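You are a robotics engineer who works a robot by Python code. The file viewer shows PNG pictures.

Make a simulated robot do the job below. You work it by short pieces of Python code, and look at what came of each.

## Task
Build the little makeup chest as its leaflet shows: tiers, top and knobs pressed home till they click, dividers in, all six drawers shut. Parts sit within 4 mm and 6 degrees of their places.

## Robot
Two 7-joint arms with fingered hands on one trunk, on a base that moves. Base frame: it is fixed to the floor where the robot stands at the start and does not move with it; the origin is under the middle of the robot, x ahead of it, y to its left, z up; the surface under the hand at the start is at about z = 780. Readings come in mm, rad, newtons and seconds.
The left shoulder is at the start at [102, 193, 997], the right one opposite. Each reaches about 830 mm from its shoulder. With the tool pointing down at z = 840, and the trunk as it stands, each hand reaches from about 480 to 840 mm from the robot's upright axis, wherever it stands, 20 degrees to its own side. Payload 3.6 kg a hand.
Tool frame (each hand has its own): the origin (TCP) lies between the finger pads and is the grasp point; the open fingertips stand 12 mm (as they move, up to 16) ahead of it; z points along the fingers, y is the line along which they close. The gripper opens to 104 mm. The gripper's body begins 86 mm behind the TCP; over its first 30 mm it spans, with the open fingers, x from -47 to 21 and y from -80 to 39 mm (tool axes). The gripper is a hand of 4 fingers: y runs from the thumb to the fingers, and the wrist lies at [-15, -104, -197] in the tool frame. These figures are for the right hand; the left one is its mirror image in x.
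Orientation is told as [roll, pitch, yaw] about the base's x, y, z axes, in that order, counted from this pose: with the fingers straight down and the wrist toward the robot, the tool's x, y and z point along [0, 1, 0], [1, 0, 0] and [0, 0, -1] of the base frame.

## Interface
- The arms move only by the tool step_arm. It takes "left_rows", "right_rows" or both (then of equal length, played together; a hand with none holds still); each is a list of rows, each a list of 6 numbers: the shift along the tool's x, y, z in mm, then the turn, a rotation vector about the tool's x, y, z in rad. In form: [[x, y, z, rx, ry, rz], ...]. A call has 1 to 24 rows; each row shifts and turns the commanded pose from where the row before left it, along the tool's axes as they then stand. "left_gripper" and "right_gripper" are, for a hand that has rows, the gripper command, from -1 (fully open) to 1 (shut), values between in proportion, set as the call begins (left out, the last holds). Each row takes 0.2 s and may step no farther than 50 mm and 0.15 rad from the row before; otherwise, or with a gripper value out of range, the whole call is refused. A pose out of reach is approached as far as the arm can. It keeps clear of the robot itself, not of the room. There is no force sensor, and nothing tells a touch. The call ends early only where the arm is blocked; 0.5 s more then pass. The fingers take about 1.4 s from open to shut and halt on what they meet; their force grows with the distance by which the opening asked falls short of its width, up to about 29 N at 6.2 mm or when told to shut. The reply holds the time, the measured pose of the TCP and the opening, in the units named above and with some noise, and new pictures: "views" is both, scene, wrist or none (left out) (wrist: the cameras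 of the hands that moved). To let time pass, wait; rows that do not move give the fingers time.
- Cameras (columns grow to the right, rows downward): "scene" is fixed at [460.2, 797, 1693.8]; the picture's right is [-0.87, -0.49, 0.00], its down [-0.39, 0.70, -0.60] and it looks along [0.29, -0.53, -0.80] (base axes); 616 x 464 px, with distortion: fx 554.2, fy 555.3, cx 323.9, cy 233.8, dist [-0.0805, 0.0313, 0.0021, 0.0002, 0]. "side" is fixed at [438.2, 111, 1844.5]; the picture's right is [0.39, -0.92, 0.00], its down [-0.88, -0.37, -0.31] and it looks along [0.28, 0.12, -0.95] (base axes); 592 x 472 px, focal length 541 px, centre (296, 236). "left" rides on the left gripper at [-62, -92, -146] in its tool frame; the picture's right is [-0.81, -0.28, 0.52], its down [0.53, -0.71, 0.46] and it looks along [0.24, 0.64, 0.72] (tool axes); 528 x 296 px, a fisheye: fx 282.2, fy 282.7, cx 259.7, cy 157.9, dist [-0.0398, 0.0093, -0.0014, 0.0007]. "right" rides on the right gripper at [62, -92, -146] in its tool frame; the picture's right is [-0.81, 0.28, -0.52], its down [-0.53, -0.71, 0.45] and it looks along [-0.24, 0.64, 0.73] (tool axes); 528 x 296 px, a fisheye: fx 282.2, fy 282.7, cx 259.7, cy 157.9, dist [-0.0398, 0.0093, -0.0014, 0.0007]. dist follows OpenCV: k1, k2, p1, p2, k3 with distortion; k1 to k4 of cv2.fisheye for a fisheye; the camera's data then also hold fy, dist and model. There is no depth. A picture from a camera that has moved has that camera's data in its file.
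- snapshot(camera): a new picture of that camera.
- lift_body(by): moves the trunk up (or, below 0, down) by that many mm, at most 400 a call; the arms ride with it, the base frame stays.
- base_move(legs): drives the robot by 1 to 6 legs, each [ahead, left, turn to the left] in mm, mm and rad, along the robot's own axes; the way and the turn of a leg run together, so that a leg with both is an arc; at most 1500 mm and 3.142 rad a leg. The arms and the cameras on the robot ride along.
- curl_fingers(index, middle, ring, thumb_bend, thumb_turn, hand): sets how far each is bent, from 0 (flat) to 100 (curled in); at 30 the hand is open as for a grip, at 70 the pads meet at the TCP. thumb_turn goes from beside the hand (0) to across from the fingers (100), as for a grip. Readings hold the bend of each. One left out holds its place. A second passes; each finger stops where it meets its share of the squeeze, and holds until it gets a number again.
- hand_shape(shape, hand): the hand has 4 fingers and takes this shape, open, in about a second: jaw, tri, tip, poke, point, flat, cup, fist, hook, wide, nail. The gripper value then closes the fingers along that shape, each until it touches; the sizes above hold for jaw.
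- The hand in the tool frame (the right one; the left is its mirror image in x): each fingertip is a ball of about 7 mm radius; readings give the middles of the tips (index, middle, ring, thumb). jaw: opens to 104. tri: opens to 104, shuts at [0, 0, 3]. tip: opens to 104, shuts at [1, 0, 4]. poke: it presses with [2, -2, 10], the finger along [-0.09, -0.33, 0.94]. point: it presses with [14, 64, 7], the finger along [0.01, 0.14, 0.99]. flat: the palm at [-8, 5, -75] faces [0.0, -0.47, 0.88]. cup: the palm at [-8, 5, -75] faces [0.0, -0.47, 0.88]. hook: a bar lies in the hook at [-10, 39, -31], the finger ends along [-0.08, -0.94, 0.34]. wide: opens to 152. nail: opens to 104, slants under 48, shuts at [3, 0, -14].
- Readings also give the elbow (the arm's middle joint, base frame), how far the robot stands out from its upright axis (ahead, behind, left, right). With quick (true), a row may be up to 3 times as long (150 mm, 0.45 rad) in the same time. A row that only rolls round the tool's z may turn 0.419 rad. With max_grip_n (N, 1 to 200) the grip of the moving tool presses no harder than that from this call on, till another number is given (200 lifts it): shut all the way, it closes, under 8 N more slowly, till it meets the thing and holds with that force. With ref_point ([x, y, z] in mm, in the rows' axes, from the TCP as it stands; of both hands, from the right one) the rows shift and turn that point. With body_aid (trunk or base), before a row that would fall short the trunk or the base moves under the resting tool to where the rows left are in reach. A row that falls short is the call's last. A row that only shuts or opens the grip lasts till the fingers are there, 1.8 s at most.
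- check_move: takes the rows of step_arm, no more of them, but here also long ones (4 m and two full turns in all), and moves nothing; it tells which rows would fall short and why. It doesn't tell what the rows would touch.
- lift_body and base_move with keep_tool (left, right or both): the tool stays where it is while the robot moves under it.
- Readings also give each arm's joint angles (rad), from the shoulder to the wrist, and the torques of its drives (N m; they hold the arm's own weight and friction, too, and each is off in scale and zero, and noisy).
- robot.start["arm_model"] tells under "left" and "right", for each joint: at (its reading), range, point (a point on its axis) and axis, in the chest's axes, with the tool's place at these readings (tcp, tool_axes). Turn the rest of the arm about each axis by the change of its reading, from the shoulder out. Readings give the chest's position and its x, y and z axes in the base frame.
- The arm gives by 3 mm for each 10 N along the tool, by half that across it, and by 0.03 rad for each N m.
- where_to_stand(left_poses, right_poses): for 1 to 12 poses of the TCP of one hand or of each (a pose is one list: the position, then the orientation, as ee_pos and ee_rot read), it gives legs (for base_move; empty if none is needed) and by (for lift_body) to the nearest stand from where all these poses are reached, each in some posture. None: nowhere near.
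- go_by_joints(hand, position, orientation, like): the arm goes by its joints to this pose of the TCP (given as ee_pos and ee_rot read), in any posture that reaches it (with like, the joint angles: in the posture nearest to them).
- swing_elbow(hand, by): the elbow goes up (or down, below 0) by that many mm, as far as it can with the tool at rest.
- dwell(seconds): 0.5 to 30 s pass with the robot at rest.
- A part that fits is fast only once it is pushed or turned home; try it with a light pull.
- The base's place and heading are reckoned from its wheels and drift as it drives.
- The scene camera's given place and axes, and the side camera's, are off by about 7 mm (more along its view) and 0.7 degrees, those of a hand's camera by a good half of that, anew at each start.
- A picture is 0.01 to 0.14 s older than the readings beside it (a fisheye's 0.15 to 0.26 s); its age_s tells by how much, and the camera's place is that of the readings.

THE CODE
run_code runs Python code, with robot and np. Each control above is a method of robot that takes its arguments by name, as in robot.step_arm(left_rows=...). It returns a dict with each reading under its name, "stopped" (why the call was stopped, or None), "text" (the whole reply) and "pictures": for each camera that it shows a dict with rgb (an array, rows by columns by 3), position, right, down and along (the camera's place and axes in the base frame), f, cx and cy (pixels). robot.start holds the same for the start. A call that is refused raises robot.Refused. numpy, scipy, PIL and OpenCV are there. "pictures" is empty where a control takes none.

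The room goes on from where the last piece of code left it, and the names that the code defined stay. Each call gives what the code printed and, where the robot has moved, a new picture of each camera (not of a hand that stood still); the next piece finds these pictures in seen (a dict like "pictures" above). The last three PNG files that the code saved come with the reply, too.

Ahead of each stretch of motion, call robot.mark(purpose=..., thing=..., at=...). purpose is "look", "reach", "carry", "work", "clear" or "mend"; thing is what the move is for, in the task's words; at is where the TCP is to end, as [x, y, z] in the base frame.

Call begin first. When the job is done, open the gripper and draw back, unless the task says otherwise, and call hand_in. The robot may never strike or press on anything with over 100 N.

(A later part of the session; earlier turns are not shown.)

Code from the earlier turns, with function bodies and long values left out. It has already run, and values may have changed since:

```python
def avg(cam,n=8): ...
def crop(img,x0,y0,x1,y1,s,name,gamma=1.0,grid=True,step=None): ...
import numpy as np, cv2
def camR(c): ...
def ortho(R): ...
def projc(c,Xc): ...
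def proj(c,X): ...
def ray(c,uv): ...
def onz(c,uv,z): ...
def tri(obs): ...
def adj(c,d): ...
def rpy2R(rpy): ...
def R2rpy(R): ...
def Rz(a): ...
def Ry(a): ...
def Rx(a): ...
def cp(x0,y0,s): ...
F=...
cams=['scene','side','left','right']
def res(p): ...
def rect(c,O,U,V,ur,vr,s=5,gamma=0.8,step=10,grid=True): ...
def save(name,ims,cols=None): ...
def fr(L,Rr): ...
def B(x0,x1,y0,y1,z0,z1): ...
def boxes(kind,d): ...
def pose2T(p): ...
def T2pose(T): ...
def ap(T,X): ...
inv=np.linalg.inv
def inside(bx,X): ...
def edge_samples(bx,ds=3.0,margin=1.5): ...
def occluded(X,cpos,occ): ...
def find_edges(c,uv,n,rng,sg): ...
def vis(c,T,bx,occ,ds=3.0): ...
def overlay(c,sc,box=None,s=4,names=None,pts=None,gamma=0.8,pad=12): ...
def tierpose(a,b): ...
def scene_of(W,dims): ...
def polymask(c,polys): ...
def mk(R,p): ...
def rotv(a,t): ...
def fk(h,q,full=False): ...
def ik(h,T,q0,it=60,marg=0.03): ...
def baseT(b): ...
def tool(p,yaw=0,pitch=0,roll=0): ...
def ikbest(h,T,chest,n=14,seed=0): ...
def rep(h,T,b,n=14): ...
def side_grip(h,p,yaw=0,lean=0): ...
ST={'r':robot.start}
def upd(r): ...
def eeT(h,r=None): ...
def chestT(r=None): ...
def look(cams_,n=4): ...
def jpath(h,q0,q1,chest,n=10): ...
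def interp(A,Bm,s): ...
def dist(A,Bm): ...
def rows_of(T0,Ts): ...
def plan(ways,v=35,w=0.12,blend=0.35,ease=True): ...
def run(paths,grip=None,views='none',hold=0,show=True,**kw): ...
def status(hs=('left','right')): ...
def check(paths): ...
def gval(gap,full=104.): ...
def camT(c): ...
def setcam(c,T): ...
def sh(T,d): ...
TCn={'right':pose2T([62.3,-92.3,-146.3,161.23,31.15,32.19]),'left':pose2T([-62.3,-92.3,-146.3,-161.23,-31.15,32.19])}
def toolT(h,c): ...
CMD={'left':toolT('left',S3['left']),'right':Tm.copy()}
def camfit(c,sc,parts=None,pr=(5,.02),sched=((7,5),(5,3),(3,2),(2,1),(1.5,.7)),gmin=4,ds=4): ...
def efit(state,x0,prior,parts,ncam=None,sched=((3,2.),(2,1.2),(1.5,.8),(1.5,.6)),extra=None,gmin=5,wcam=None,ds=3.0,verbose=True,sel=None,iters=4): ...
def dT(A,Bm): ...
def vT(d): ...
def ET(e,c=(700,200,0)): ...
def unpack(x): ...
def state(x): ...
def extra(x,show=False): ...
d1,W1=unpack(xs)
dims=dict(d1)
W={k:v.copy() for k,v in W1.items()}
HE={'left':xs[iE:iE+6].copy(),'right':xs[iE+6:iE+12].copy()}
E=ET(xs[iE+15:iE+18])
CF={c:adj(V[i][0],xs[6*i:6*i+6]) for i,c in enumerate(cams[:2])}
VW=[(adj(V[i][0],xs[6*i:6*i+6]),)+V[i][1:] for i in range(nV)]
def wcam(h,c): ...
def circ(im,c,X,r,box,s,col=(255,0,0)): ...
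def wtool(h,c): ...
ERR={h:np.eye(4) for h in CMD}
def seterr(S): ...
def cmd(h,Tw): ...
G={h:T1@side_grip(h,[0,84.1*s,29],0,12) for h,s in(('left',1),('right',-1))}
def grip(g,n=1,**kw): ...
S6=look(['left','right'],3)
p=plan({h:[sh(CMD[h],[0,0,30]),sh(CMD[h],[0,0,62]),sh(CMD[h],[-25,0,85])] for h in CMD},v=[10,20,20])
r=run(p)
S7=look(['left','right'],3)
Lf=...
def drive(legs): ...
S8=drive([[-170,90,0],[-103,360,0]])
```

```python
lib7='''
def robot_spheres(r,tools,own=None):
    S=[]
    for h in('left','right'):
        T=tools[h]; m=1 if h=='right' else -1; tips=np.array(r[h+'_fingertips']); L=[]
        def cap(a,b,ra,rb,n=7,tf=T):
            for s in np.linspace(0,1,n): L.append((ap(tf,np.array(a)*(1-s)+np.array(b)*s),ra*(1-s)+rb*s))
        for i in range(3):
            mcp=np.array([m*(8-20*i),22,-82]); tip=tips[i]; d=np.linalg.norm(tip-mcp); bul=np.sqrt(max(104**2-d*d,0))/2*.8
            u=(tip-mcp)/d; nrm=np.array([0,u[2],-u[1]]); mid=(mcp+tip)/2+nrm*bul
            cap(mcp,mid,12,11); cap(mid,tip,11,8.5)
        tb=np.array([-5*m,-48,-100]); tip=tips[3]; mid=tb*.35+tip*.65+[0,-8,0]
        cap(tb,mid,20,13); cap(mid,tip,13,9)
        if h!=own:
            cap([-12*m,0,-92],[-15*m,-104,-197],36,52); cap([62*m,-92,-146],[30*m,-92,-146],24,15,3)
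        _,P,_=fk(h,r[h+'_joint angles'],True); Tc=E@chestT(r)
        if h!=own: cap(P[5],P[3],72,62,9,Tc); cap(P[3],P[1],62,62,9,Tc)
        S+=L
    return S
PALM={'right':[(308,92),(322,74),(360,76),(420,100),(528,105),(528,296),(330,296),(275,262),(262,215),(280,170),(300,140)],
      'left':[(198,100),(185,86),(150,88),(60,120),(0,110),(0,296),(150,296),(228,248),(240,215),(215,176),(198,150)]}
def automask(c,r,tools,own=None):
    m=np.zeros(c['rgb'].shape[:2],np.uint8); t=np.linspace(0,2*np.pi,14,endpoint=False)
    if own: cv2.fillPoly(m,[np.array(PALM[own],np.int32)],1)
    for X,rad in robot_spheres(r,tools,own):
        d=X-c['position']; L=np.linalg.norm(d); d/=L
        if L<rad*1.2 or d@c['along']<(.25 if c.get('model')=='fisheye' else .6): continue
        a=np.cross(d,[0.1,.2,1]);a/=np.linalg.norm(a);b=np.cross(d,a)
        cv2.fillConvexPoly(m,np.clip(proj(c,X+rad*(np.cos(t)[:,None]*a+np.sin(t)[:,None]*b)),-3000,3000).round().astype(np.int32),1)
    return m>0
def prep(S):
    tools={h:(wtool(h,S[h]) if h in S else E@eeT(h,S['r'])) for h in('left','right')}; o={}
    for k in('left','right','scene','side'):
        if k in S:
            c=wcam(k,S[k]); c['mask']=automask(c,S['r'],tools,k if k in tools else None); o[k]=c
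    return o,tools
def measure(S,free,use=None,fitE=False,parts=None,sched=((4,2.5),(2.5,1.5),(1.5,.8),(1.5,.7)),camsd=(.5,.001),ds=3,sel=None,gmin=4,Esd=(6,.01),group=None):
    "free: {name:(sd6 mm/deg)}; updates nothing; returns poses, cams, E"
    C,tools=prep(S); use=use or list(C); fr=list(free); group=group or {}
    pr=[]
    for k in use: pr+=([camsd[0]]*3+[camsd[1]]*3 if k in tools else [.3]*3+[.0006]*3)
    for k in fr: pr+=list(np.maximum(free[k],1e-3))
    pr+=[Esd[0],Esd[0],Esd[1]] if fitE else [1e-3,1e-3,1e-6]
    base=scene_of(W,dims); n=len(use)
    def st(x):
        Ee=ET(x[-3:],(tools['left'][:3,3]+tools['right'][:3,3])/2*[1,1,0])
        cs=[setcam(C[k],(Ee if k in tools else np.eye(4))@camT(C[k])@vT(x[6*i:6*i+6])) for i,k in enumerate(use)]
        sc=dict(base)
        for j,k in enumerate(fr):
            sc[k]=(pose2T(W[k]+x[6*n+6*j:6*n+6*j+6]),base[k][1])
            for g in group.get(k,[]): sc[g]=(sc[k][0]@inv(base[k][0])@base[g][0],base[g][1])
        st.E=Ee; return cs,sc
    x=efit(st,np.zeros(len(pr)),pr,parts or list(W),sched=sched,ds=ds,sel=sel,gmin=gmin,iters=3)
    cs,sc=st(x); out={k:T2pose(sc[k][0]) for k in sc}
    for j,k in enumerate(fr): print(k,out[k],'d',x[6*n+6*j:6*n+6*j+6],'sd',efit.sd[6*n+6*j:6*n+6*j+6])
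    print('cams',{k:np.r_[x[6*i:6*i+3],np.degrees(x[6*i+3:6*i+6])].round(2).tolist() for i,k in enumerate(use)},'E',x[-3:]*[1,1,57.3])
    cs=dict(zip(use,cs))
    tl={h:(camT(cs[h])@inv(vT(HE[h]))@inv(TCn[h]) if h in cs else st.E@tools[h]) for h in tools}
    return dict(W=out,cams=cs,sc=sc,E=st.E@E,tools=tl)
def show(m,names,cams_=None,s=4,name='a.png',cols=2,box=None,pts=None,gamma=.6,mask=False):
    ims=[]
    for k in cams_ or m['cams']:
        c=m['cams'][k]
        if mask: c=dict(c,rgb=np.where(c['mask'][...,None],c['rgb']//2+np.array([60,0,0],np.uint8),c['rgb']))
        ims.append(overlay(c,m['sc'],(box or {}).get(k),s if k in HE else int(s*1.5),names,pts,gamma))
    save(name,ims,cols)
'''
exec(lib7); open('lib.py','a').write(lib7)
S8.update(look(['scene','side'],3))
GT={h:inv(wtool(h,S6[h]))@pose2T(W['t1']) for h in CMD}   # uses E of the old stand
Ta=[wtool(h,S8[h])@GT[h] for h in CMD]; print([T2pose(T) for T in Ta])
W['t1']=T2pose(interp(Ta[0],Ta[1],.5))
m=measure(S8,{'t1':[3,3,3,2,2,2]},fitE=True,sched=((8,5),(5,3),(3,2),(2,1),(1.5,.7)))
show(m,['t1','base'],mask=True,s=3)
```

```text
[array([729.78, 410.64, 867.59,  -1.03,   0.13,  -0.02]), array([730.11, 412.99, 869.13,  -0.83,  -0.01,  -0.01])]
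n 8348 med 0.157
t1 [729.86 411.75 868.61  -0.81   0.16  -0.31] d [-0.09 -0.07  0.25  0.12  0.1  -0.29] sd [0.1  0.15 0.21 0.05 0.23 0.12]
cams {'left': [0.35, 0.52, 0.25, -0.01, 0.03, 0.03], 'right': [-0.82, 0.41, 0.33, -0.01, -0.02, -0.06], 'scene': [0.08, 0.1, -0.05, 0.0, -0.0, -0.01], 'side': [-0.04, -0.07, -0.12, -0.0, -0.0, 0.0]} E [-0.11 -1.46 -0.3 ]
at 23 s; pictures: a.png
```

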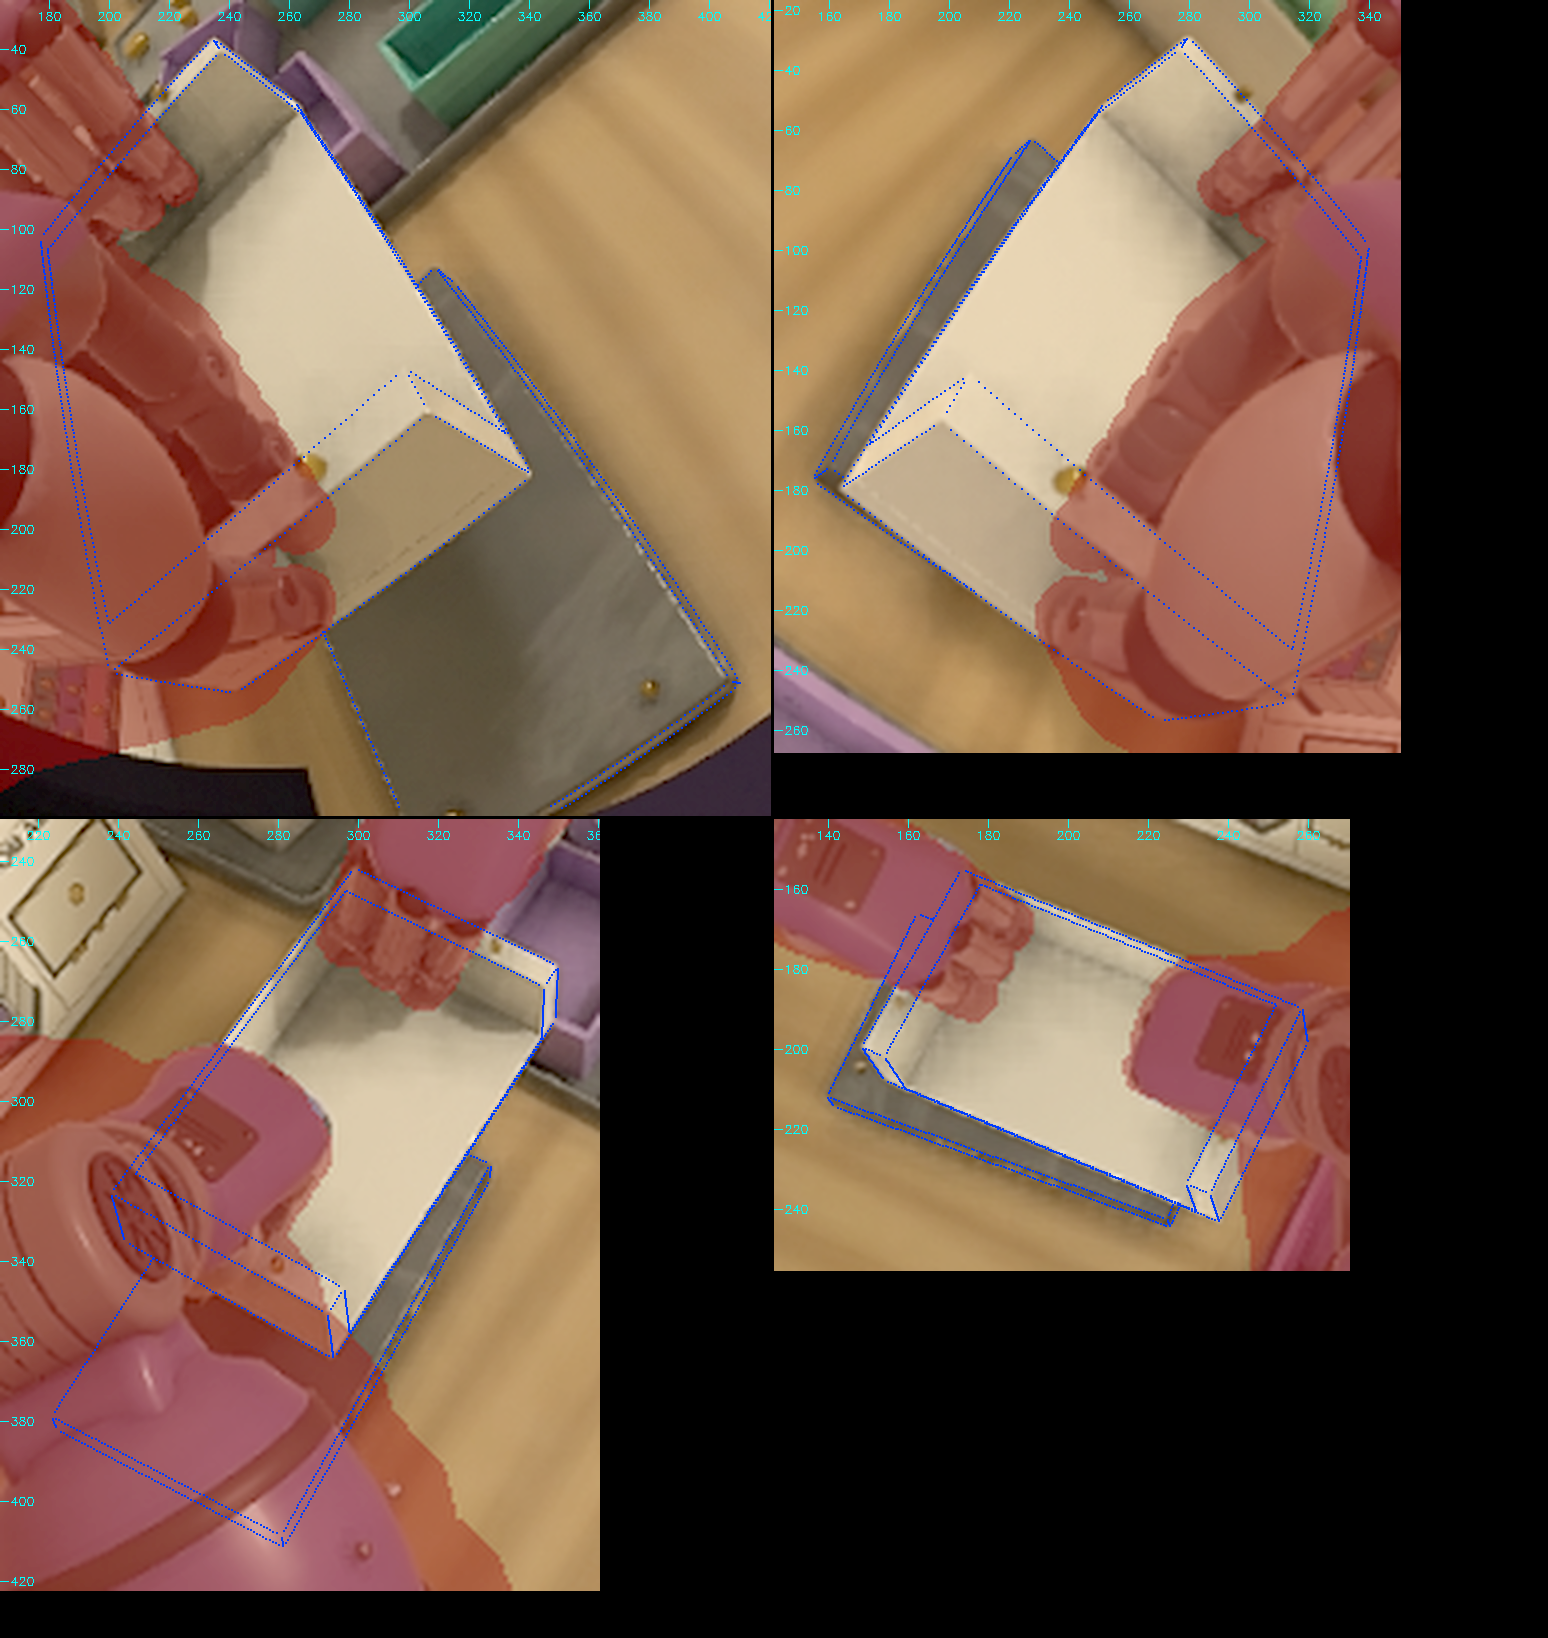

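```python
E=m['E']; W['t1']=m['W']['t1']
cw={c:VW[i][0] for i,c in enumerate(cams)}
def blob(c,uv,rad=5,mode='gold'):
    im=c['frgb']; u,v=uv; x0,y0=int(round(u))-rad-2,int(round(v))-rad-2; p=im[y0:y0+2*rad+5,x0:x0+2*rad+5]
    g=(p[...,0]-p[...,2])/(p[...,0]+p[...,2]+10) if mode=='gold' else -p.sum(2)
    yy,xx=np.mgrid[y0:y0+p.shape[0],x0:x0+p.shape[1]]; rr_=np.hypot(xx-u,yy-v)
    bg=np.median(g[(rr_>rad)&(rr_<rad+2)]); w=np.clip(g-bg,0,None)*(rr_<=rad); w=np.clip(w-.25*w.max(),0,None)
    return np.array([(w*xx).sum(),(w*yy).sum()])/w.sum()
PG={}
for k in ['bp_RB','bp_RF','bp_LB','bp_LF','t1_LF','t1_RF','t3_LB','t3_RB','t2_a']:
    obs=[(cw[c],np.array(uv)) for c,uv in F[k].items()]
    if k=='bp_LF': obs.append((m['cams']['left'],blob(m['cams']['left'],(380,253))))
    PG[k],e=tri(obs); nm='base' if k[0]=='b' else k[:2]
    print(k,PG[k],ap(inv(pose2T(W1[nm])),PG[k]),e)
c=m['cams']['left']
Tb=pose2T(W['base'])
save('a.png',[rect(cc,ap(Tb,[0,0,2]),-Tb[:3,1],Tb[:3,0],(-110,110),(-70,70),3.5,.6) for cc in (c,m['cams']['right'],VW[4][0],VW[3][0])],2)
```

```text
bp_RB [778.16 378.96 800.88] [ 35.97 -83.89   4.03] [ 0.11  0.28  0.29  0.11  0.04  0.26 -0.47 -0.28]
bp_RF [706.41 375.75 800.86] [-35.85 -83.95   4.02] [ 0.07  0.21  0.27  0.18  0.05  0.23 -0.46 -0.21]
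bp_LB [770.78 546.65 802.34] [35.94 83.97  5.5 ] [ 0.24  0.15  0.11 -0.33]
bp_LF [698.51 543.58 801.64] [-36.4   84.06   4.79] [ 0.16  0.12 -0.07  0.14 -0.15  0.07]
t1_LF [1009.93   50.83  829.9 ] [-23.91  84.44  44.87] [-0.05  0.14  0.14  0.11  0.01 -0.17]
t1_RF [1005.99 -117.32  829.82] [-24.8  -83.75  44.79] [ 0.13  0.06  0.1  -0.11 -0.1  -0.03]
t3_LB [937.78  52.23 830.28] [36.   84.5  45.25] [ 0.04  0.05  0.1  -0.03 -0.06 -0.05]
t3_RB [ 934.11 -115.74  830.62] [ 35.55 -83.51  45.59] [-0.07 -0.   -0.06  0.05  0.09  0.01]
t2_a [928.3  240.27 830.67] [-11.83 -84.19  45.64] [ 0.08  0.08  0.07 -0.06  0.02 -0.01 -0.05  0.01]
at 23 s; pictures: a.png
```

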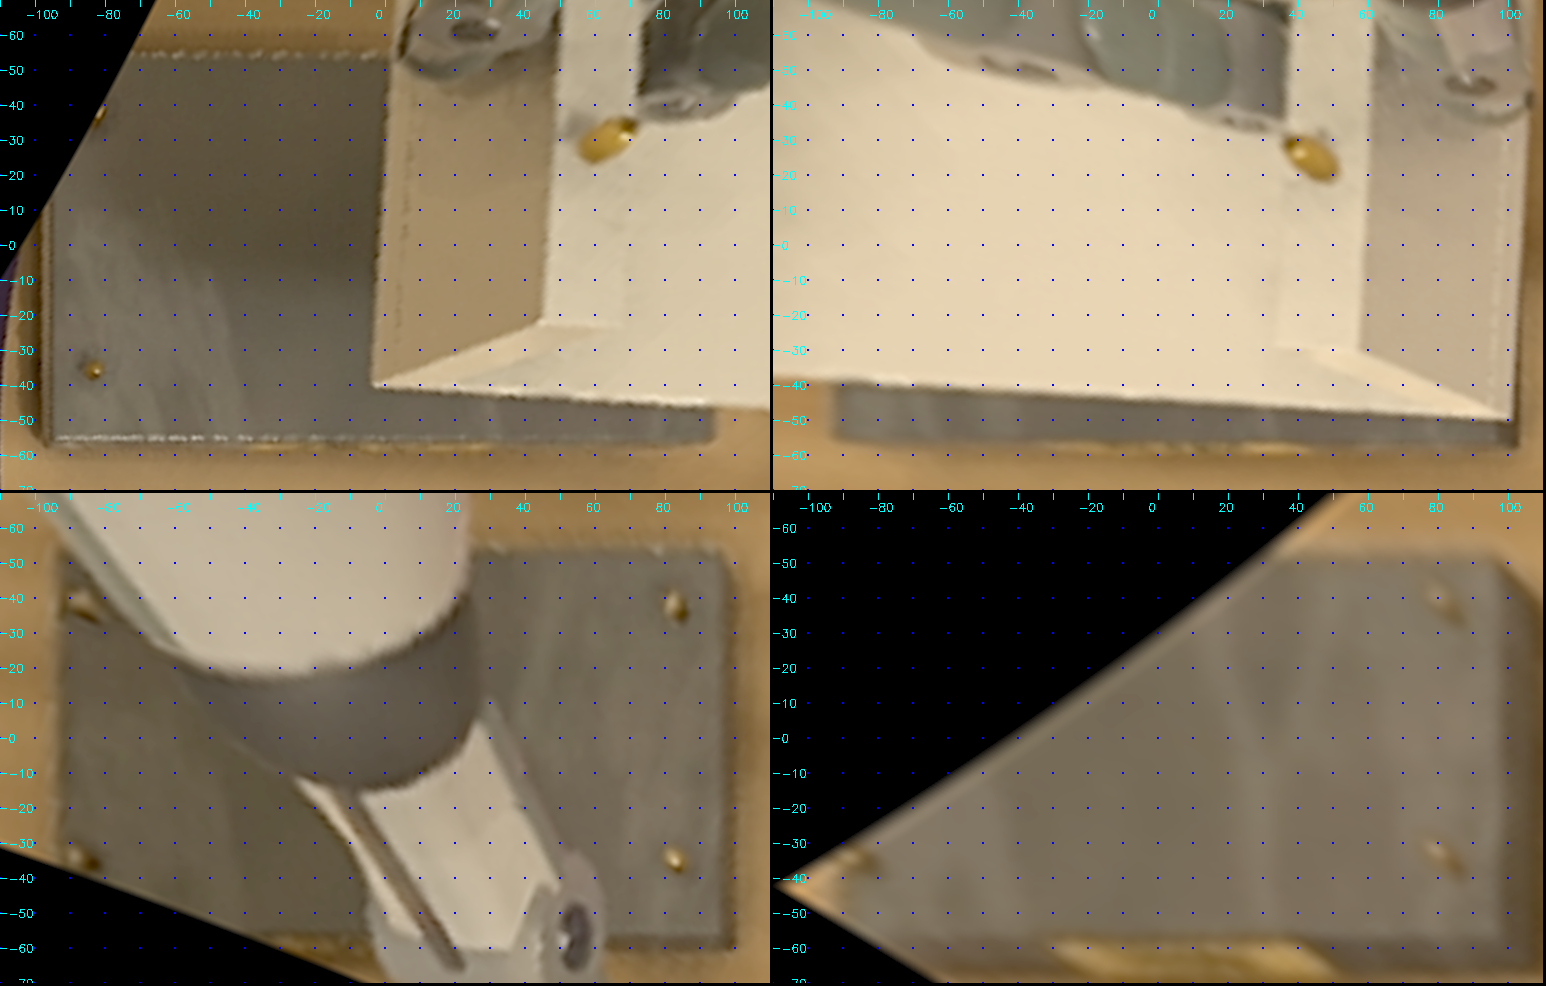

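```python
W['base'][2]=798.4; dims['bH']=15.8
def carry(name,hands,targets,**kw):
    Tn=pose2T(W[name]); p=plan({h:[inv(E)@T@inv(Tn)@E@CMD[h] for T in targets] for h in hands},**kw); return p
def moved(name,T): W[name]=T2pose(T)
Tb=pose2T(W['base'])
tg=[sh(Tb,[0,-4,45]),sh(Tb,[0,0,11])]
p=carry('t1',['left','right'],tg,v=[20,10]); check(p)
r=run(p); moved('t1',tg[-1])
def lookall(n=3,which=('left','right','scene','side')):
    S=look(which,n); S['r']=ST['r']; return S
S9=lookall()
m=measure(S9,{'t1':[3,3,3,2,2,2]})
print('rel',T2pose(inv(Tb)@pose2T(m['W']['t1'])))
show(m,['t1','base'],s=3)
```

```text
8 rows: every row is in reach
left fingertips at the last pose, as now bent (base frame): [[733.0, 537.0, 833.0], [749.0, 538.0, 837.0], [766.0, 538.0, 845.0], [739.0, 558.0, 836.0]]
right fingertips at the last pose, as now bent (base frame): [[739.0, 390.0, 833.0], [753.0, 391.0, 836.0], [769.0, 391.0, 843.0], [744.0, 369.0, 835.0]]
t25.3 left pos [737.9 546.8 839.7] err [-0.09 -0.94  2.31] [-0.2  -0.1  -0.49] gap 2.7 q [1.89, 0.44, -0.69, 1.13, 1.42, -1.57, -1.11] elb [453.3, 729.9, 924.0]
t25.3 right pos [743.7 379.9 838.6] err [-0.08  1.44 -0.94] [-0.19 -0.01  0.22] gap 6.4 q [2.13, 0.38, -1.22, 1.03, 1.78, -1.28, -1.11] elb [473.9, 136.0, 977.1]
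n 7617 med 0.159
t1 [738.95 461.06 809.92   2.49  -0.22  -0.18] d [ 0.4  -0.13  0.52 -0.02 -0.22 -0.18] sd [0.1  0.17 0.23 0.05 0.23 0.13]
cams {'left': [0.36, 0.44, 0.55, -0.08, -0.04, -0.06], 'right': [-0.18, 0.32, 0.82, 0.04, -0.02, -0.07], 'scene': [-0.02, -0.11, 0.07, -0.0, -0.0, 0.01], 'side': [0.05, -0.1, -0.05, 0.0, -0.0, 0.03]} E [0. 0. 0.]
rel [ 0.39 -0.15 11.52 -0.02 -0.22 -0.18]
at 25 s; pictures: scene, right, left, side, a.png
```

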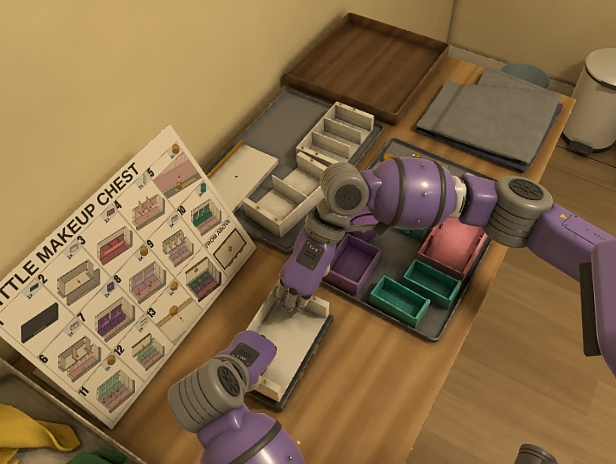

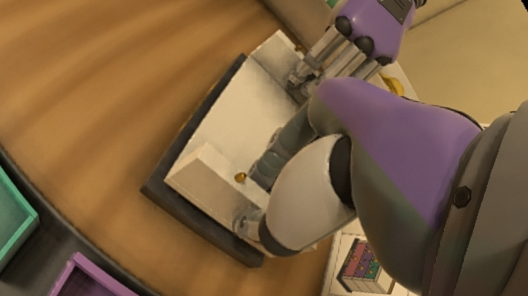

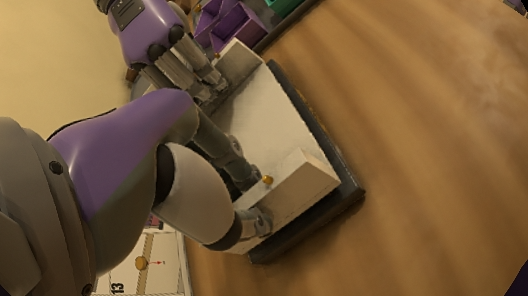

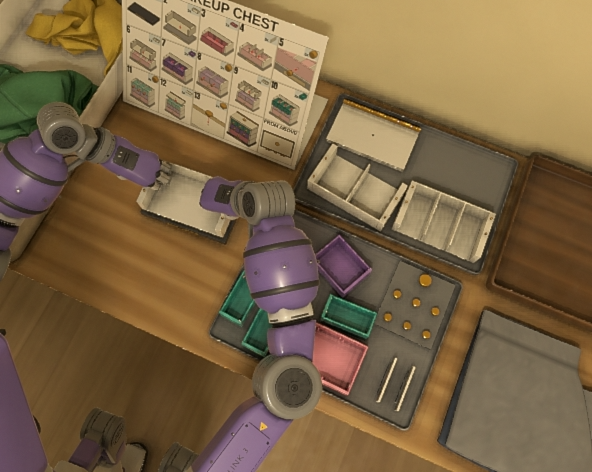

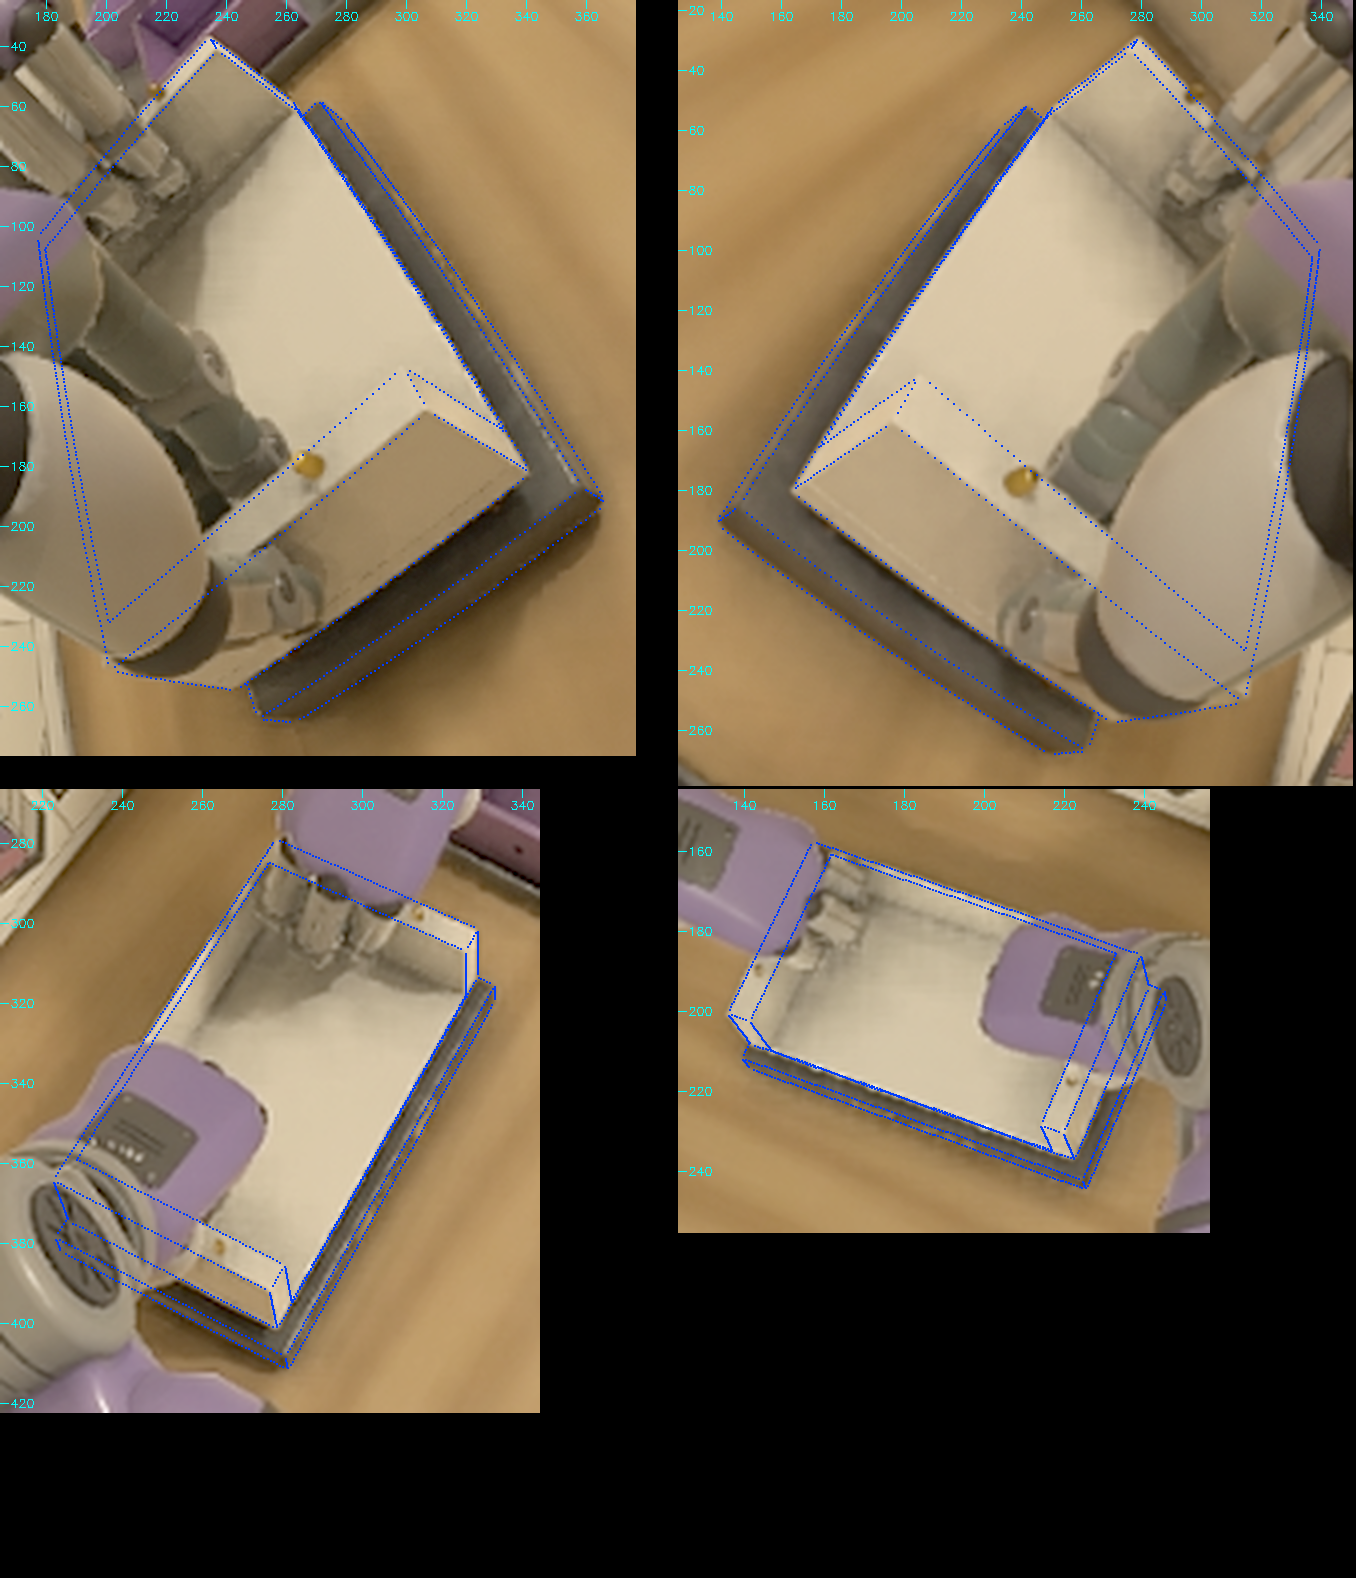

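```python
def force(h,r0,r=None):
    "force the hand puts on the world (N), from torque change"
    r=r or ST['r']; T,P,A=fk(h,r[h+'_joint angles'],True); J=np.cross(A,T[:3,3]-P)/1000
    d=np.array(r[h+'_joint torques'])-np.array(r0[h+'_joint torques']); w=1/np.array([.5,.5,.4,.3,.08,.08,.05])
    return chestT(r)[:3,:3]@np.linalg.lstsq(J*w[:,None],d*w,rcond=None)[0]
W['t1']=m['W']['t1']; r0=ST['r']
robot.mark(purpose='work',thing='bottom tier, pressed onto the base',at=[741,377,825])
tg=[sh(Tb,[0,0,6]),sh(Tb,[0,0,-1])]
r=run(carry('t1',['left','right'],tg,v=[5,3])); VT=tg[-1]; W['t1']=T2pose(sh(Tb,[0,0,2]))
print({h:force(h,r0) for h in CMD})
S10=lookall()
m=measure(S10,{'t1':[2,2,3,1,2,2]})
print('rel',T2pose(inv(Tb)@pose2T(m['W']['t1'])))
show(m,['t1','base'],['left','right'],s=3)
```

```text
t26.5 left pos [739.  546.1 828.8] err [ 1.33 -1.69  3.67] [-0.44 -0.22 -0.17] gap 2.9 q [1.87, 0.44, -0.69, 1.13, 1.41, -1.55, -1.11] elb [448.7, 725.5, 919.7]
t26.5 right pos [744.2 380.1 827.4] err [0.68 1.6  0.65] [-0.24 -0.35  0.14] gap 6.0 q [2.11, 0.39, -1.22, 1.04, 1.77, -1.26, -1.11] elb [472.9, 133.4, 972.0]
{'left': array([-1.18, -1.41, -3.19]), 'right': array([-0.83,  0.41, -4.48])}
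n 7522 med 0.155
t1 [738.48 461.08 799.19   2.18   0.53  -0.05] d [-0.07 -0.11 -1.21 -0.33  0.53 -0.05] sd [0.1  0.17 0.23 0.05 0.24 0.12]
cams {'left': [0.44, -0.37, 0.13, -0.01, -0.02, -0.06], 'right': [-0.38, 1.22, 0.22, -0.0, -0.02, -0.06], 'scene': [-0.01, -0.1, 0.08, -0.0, -0.0, 0.01], 'side': [0.03, -0.07, -0.04, 0.0, -0.0, 0.02]} E [ 0. -0.  0.]
rel [-0.07 -0.11  0.79 -0.33  0.53 -0.05]
at 27 s; pictures: scene, right, left, side, a.png
```

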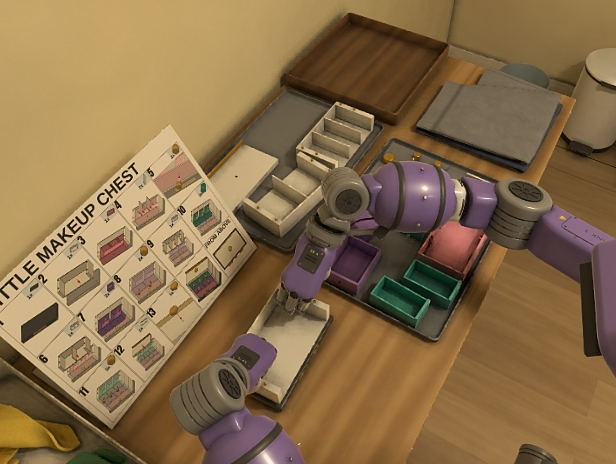

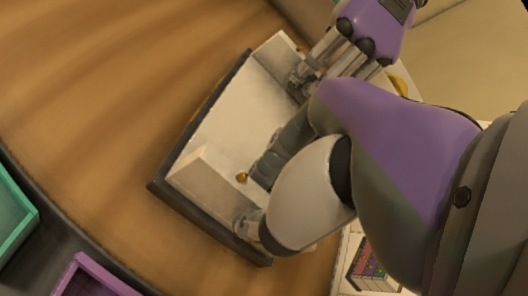

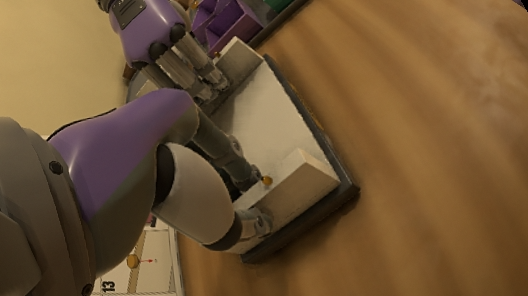

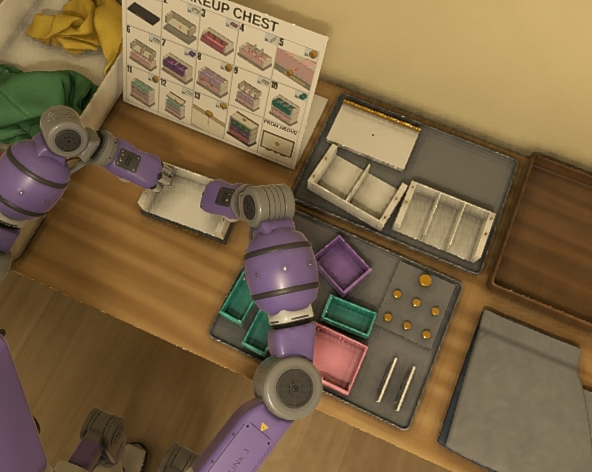

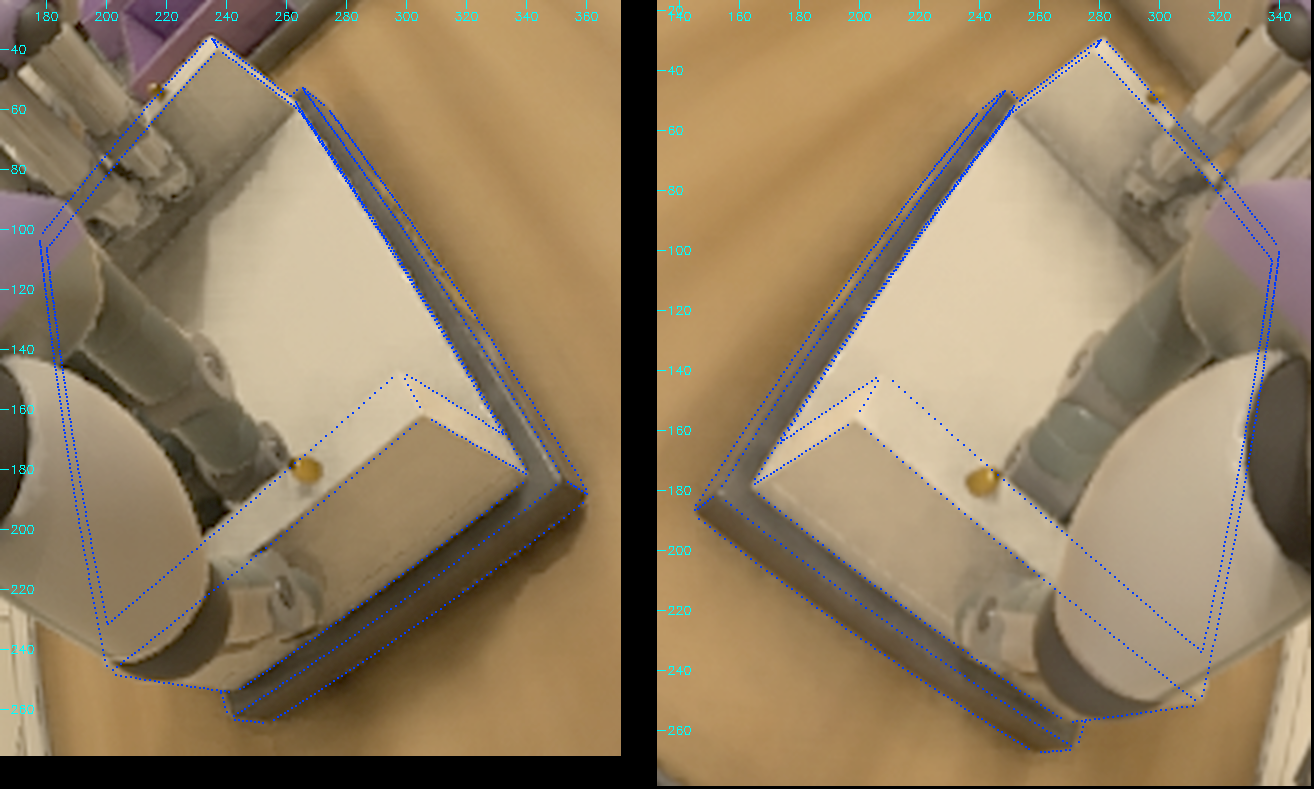

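```python
def nudge(d,hands=None,v=3,hold=0,**kw):
    hands=hands or list(CMD)
    return run(plan({h:[sh(CMD[h],inv(E)[:3,:3]@np.array(d,float))] for h in hands},v=v,ease=False),hold=hold,**kw)
r=nudge([0,0,-8],v=2.7)
print({h:force(h,r0) for h in CMD},[r[h+'_fingertips'] for h in CMD])
S11=lookall(); W['t1']=T2pose(Tb)
m=measure(S11,{'t1':[2,2,3,1,2,2]})
print('rel',T2pose(inv(Tb)@pose2T(m['W']['t1'])))
```

```text
t27.6 left pos [737.6 546.  828.4] err [-0.07 -1.79 11.27] [-0.43 -0.34 -0.17] gap 3.1 q [1.87, 0.44, -0.69, 1.13, 1.41, -1.54, -1.12] elb [450.7, 727.0, 915.2]
t27.6 right pos [742.5 380.3 826.6] err [-1.02  1.8   7.85] [ 0.01 -0.8   0.14] gap 6.6 q [2.1, 0.39, -1.22, 1.04, 1.77, -1.26, -1.11] elb [470.0, 133.8, 969.5]
{'left': array([ -4.87,  -1.51, -13.9 ]), 'right': array([ -0.37,   2.19, -15.89])} [[[-5.7, 9.0, 4.3], [10.6, 9.5, 3.3], [26.7, 8.9, 0.9], [0.8, -11.8, 3.8]], [[4.8, 10.3, 3.2], [-11.7, 9.9, 2.6], [-28.1, 9.8, 0.3], [-0.8, -11.3, 3.0]]]
n 7534 med 0.155
t1 [738.5  461.2  798.59   2.15   0.88  -0.06] d [-0.05  0.02  0.19 -0.36  0.88 -0.06] sd [0.1  0.17 0.24 0.05 0.24 0.12]
cams {'left': [-0.45, -0.59, 0.7, -0.08, -0.1, -0.14], 'right': [0.2, 1.12, 0.5, -0.03, 0.02, -0.03], 'scene': [-0.01, -0.07, 0.06, -0.0, -0.0, 0.0], 'side': [0.03, -0.07, -0.05, 0.0, -0.0, 0.02]} E [ 0. -0.  0.]
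rel [-0.05  0.02  0.19 -0.36  0.88 -0.06]
at 28 s; pictures: scene, side
```

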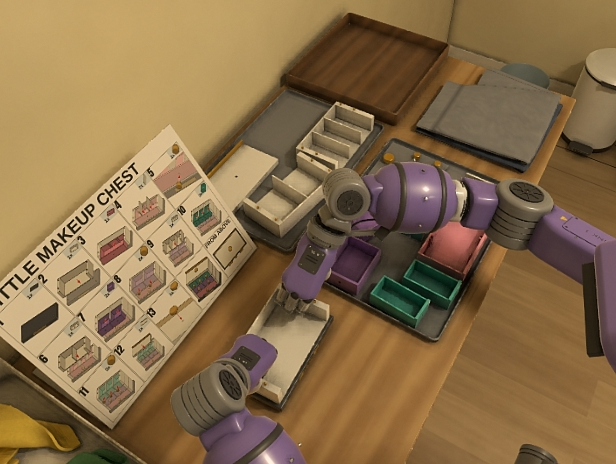

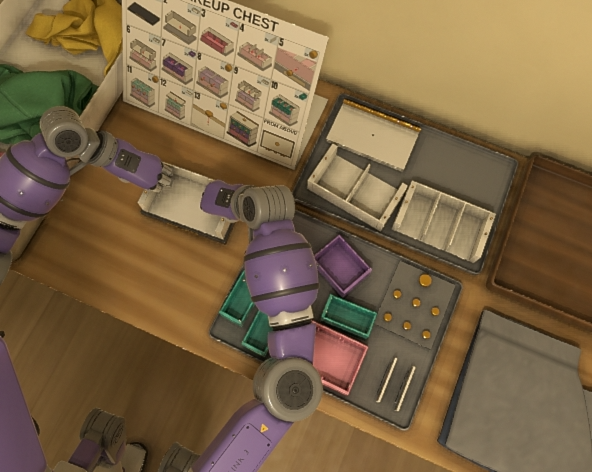

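```python
def seam(m,T,z0=-20,z1=15,name='a.png',s=8):
    ims=[]
    for h,sg in(('left',1),('right',-1)):
        if h in m['cams']: ims.append(rect(m['cams'][h],ap(T,[0,90.1*sg,0]),T[:3,0],T[:3,2],(-70,70),(z0,z1),s,.5))
    return ims
m10=measure(S10,{'t1':[2,2,3,1,2,2],'base':[2,2,0,1,0,0]})
m=measure(S11,{'t1':[2,2,3,1,2,2],'base':[2,2,0,1,0,0]})
save('a.png',seam(m10,Tb)+seam(m,Tb),1)
```

```text
n 7528 med 0.151
t1 [738.39 461.16 799.22   2.19   0.56  -0.04] d [-0.16 -0.03  0.82 -0.32  0.56 -0.04] sd [0.11 0.19 0.23 0.05 0.24 0.12]
base [738.21 461.42 798.4    2.33  -0.    -0.  ] d [-0.34  0.24 -0.   -0.18 -0.   -0.  ] sd [0.12 0.19 0.   0.08 0.   0.  ]
cams {'left': [0.51, -0.39, 0.03, -0.01, -0.02, -0.07], 'right': [-0.37, 1.17, 0.21, 0.02, -0.02, -0.07], 'scene': [0.03, -0.06, 0.06, -0.0, -0.0, -0.0], 'side': [0.03, -0.07, -0.06, 0.0, -0.0, 0.02]} E [ 0. -0.  0.]
n 7519 med 0.155
t1 [738.41 461.29 798.7    2.16   0.9   -0.03] d [-0.14  0.1   0.3  -0.35  0.9  -0.03] sd [0.11 0.19 0.24 0.05 0.24 0.11]
base [740.   461.82 798.4    3.28  -0.    -0.  ] d [ 1.45  0.63 -0.    0.77 -0.   -0.  ] sd [0.13 0.23 0.   0.1  0.   0.  ]
cams {'left': [-0.5, -0.56, 0.72, -0.07, -0.09, -0.13], 'right': [0.23, 1.06, 0.44, -0.01, 0.02, -0.04], 'scene': [0.05, -0.02, 0.02, -0.0, -0.0, -0.01], 'side': [0.03, -0.07, -0.06, 0.0, -0.0, 0.02]} E [ 0. -0.  0.]
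at 28 s; pictures: a.png
```

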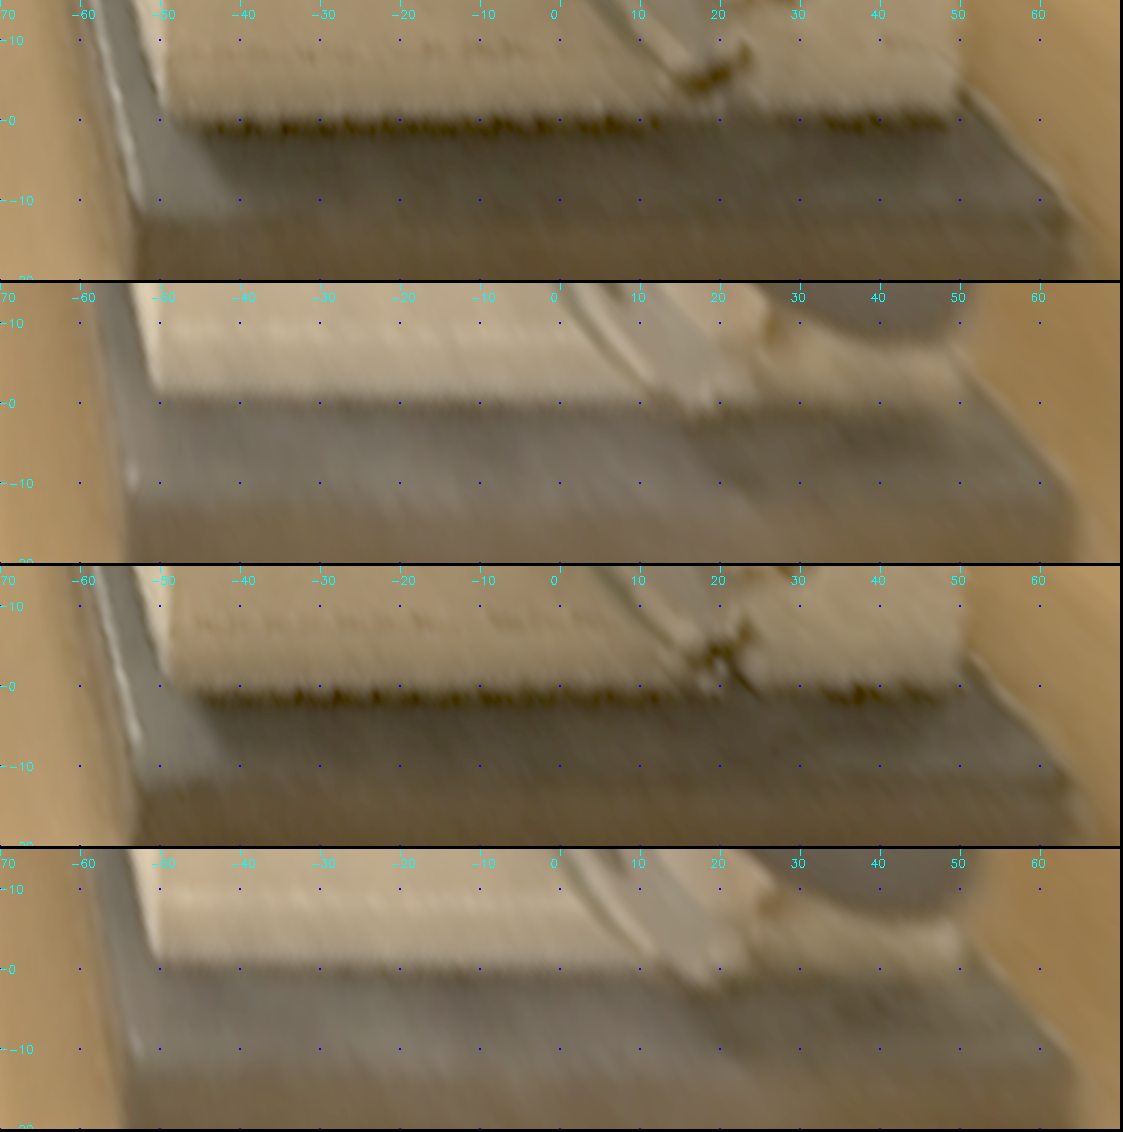

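```python
r=nudge([0,0,-6],v=3)
print({h:force(h,r0) for h in CMD},[r[h+'_fingertips'] for h in CMD])
S12=lookall(); W['t1']=T2pose(Tb)
m=measure(S12,{'t1':[2,2,3,1,2,2]})
print('rel',T2pose(inv(Tb)@pose2T(m['W']['t1'])))
save('a.png',[crop(S[h],*b,6,None,.55) for S in(S10,S11,S12) for h,b in(('left',(290,150,370,215)),('right',(135,150,215,215)))],2)
```

```text
t28.3 left pos [737.4 545.8 827.9] err [-0.27 -1.99 16.77] [-0.58 -0.92 -0.17] gap 3.1 q [1.86, 0.44, -0.69, 1.13, 1.4, -1.54, -1.12] elb [450.0, 728.2, 916.3]
t28.3 right pos [742.4 381.1 825.2] err [-1.12  2.6  12.45] [ 0.08 -1.14  0.14] gap 6.6 q [2.11, 0.39, -1.24, 1.04, 1.79, -1.24, -1.12] elb [471.9, 134.5, 973.1]
{'left': array([ -6.43,  -2.4 , -20.22]), 'right': array([  0.73,   3.18, -25.75])} [[[-5.7, 9.0, 4.3], [10.6, 9.5, 3.3], [26.7, 8.9, 0.9], [1.4, -12.3, 2.4]], [[4.9, 8.8, 2.6], [-10.7, 10.1, 2.8], [-28.1, 9.8, 0.3], [-0.8, -11.3, 3.0]]]
n 7556 med 0.15
t1 [738.34 461.34 799.14   2.26   0.58   0.12] d [-0.21  0.15  0.74 -0.24  0.58  0.12] sd [0.1  0.17 0.24 0.05 0.24 0.11]
cams {'left': [-0.84, 0.92, 0.99, -0.08, -0.03, 0.01], 'right': [-0.91, 0.65, 0.39, 0.02, -0.06, -0.06], 'scene': [0.01, -0.06, 0.06, -0.0, -0.0, 0.0], 'side': [0.03, -0.06, -0.05, 0.0, -0.0, 0.02]} E [ 0. -0.  0.]
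rel [-0.2   0.16  0.74 -0.24  0.58  0.12]
at 28 s; pictures: scene, side, a.png
```

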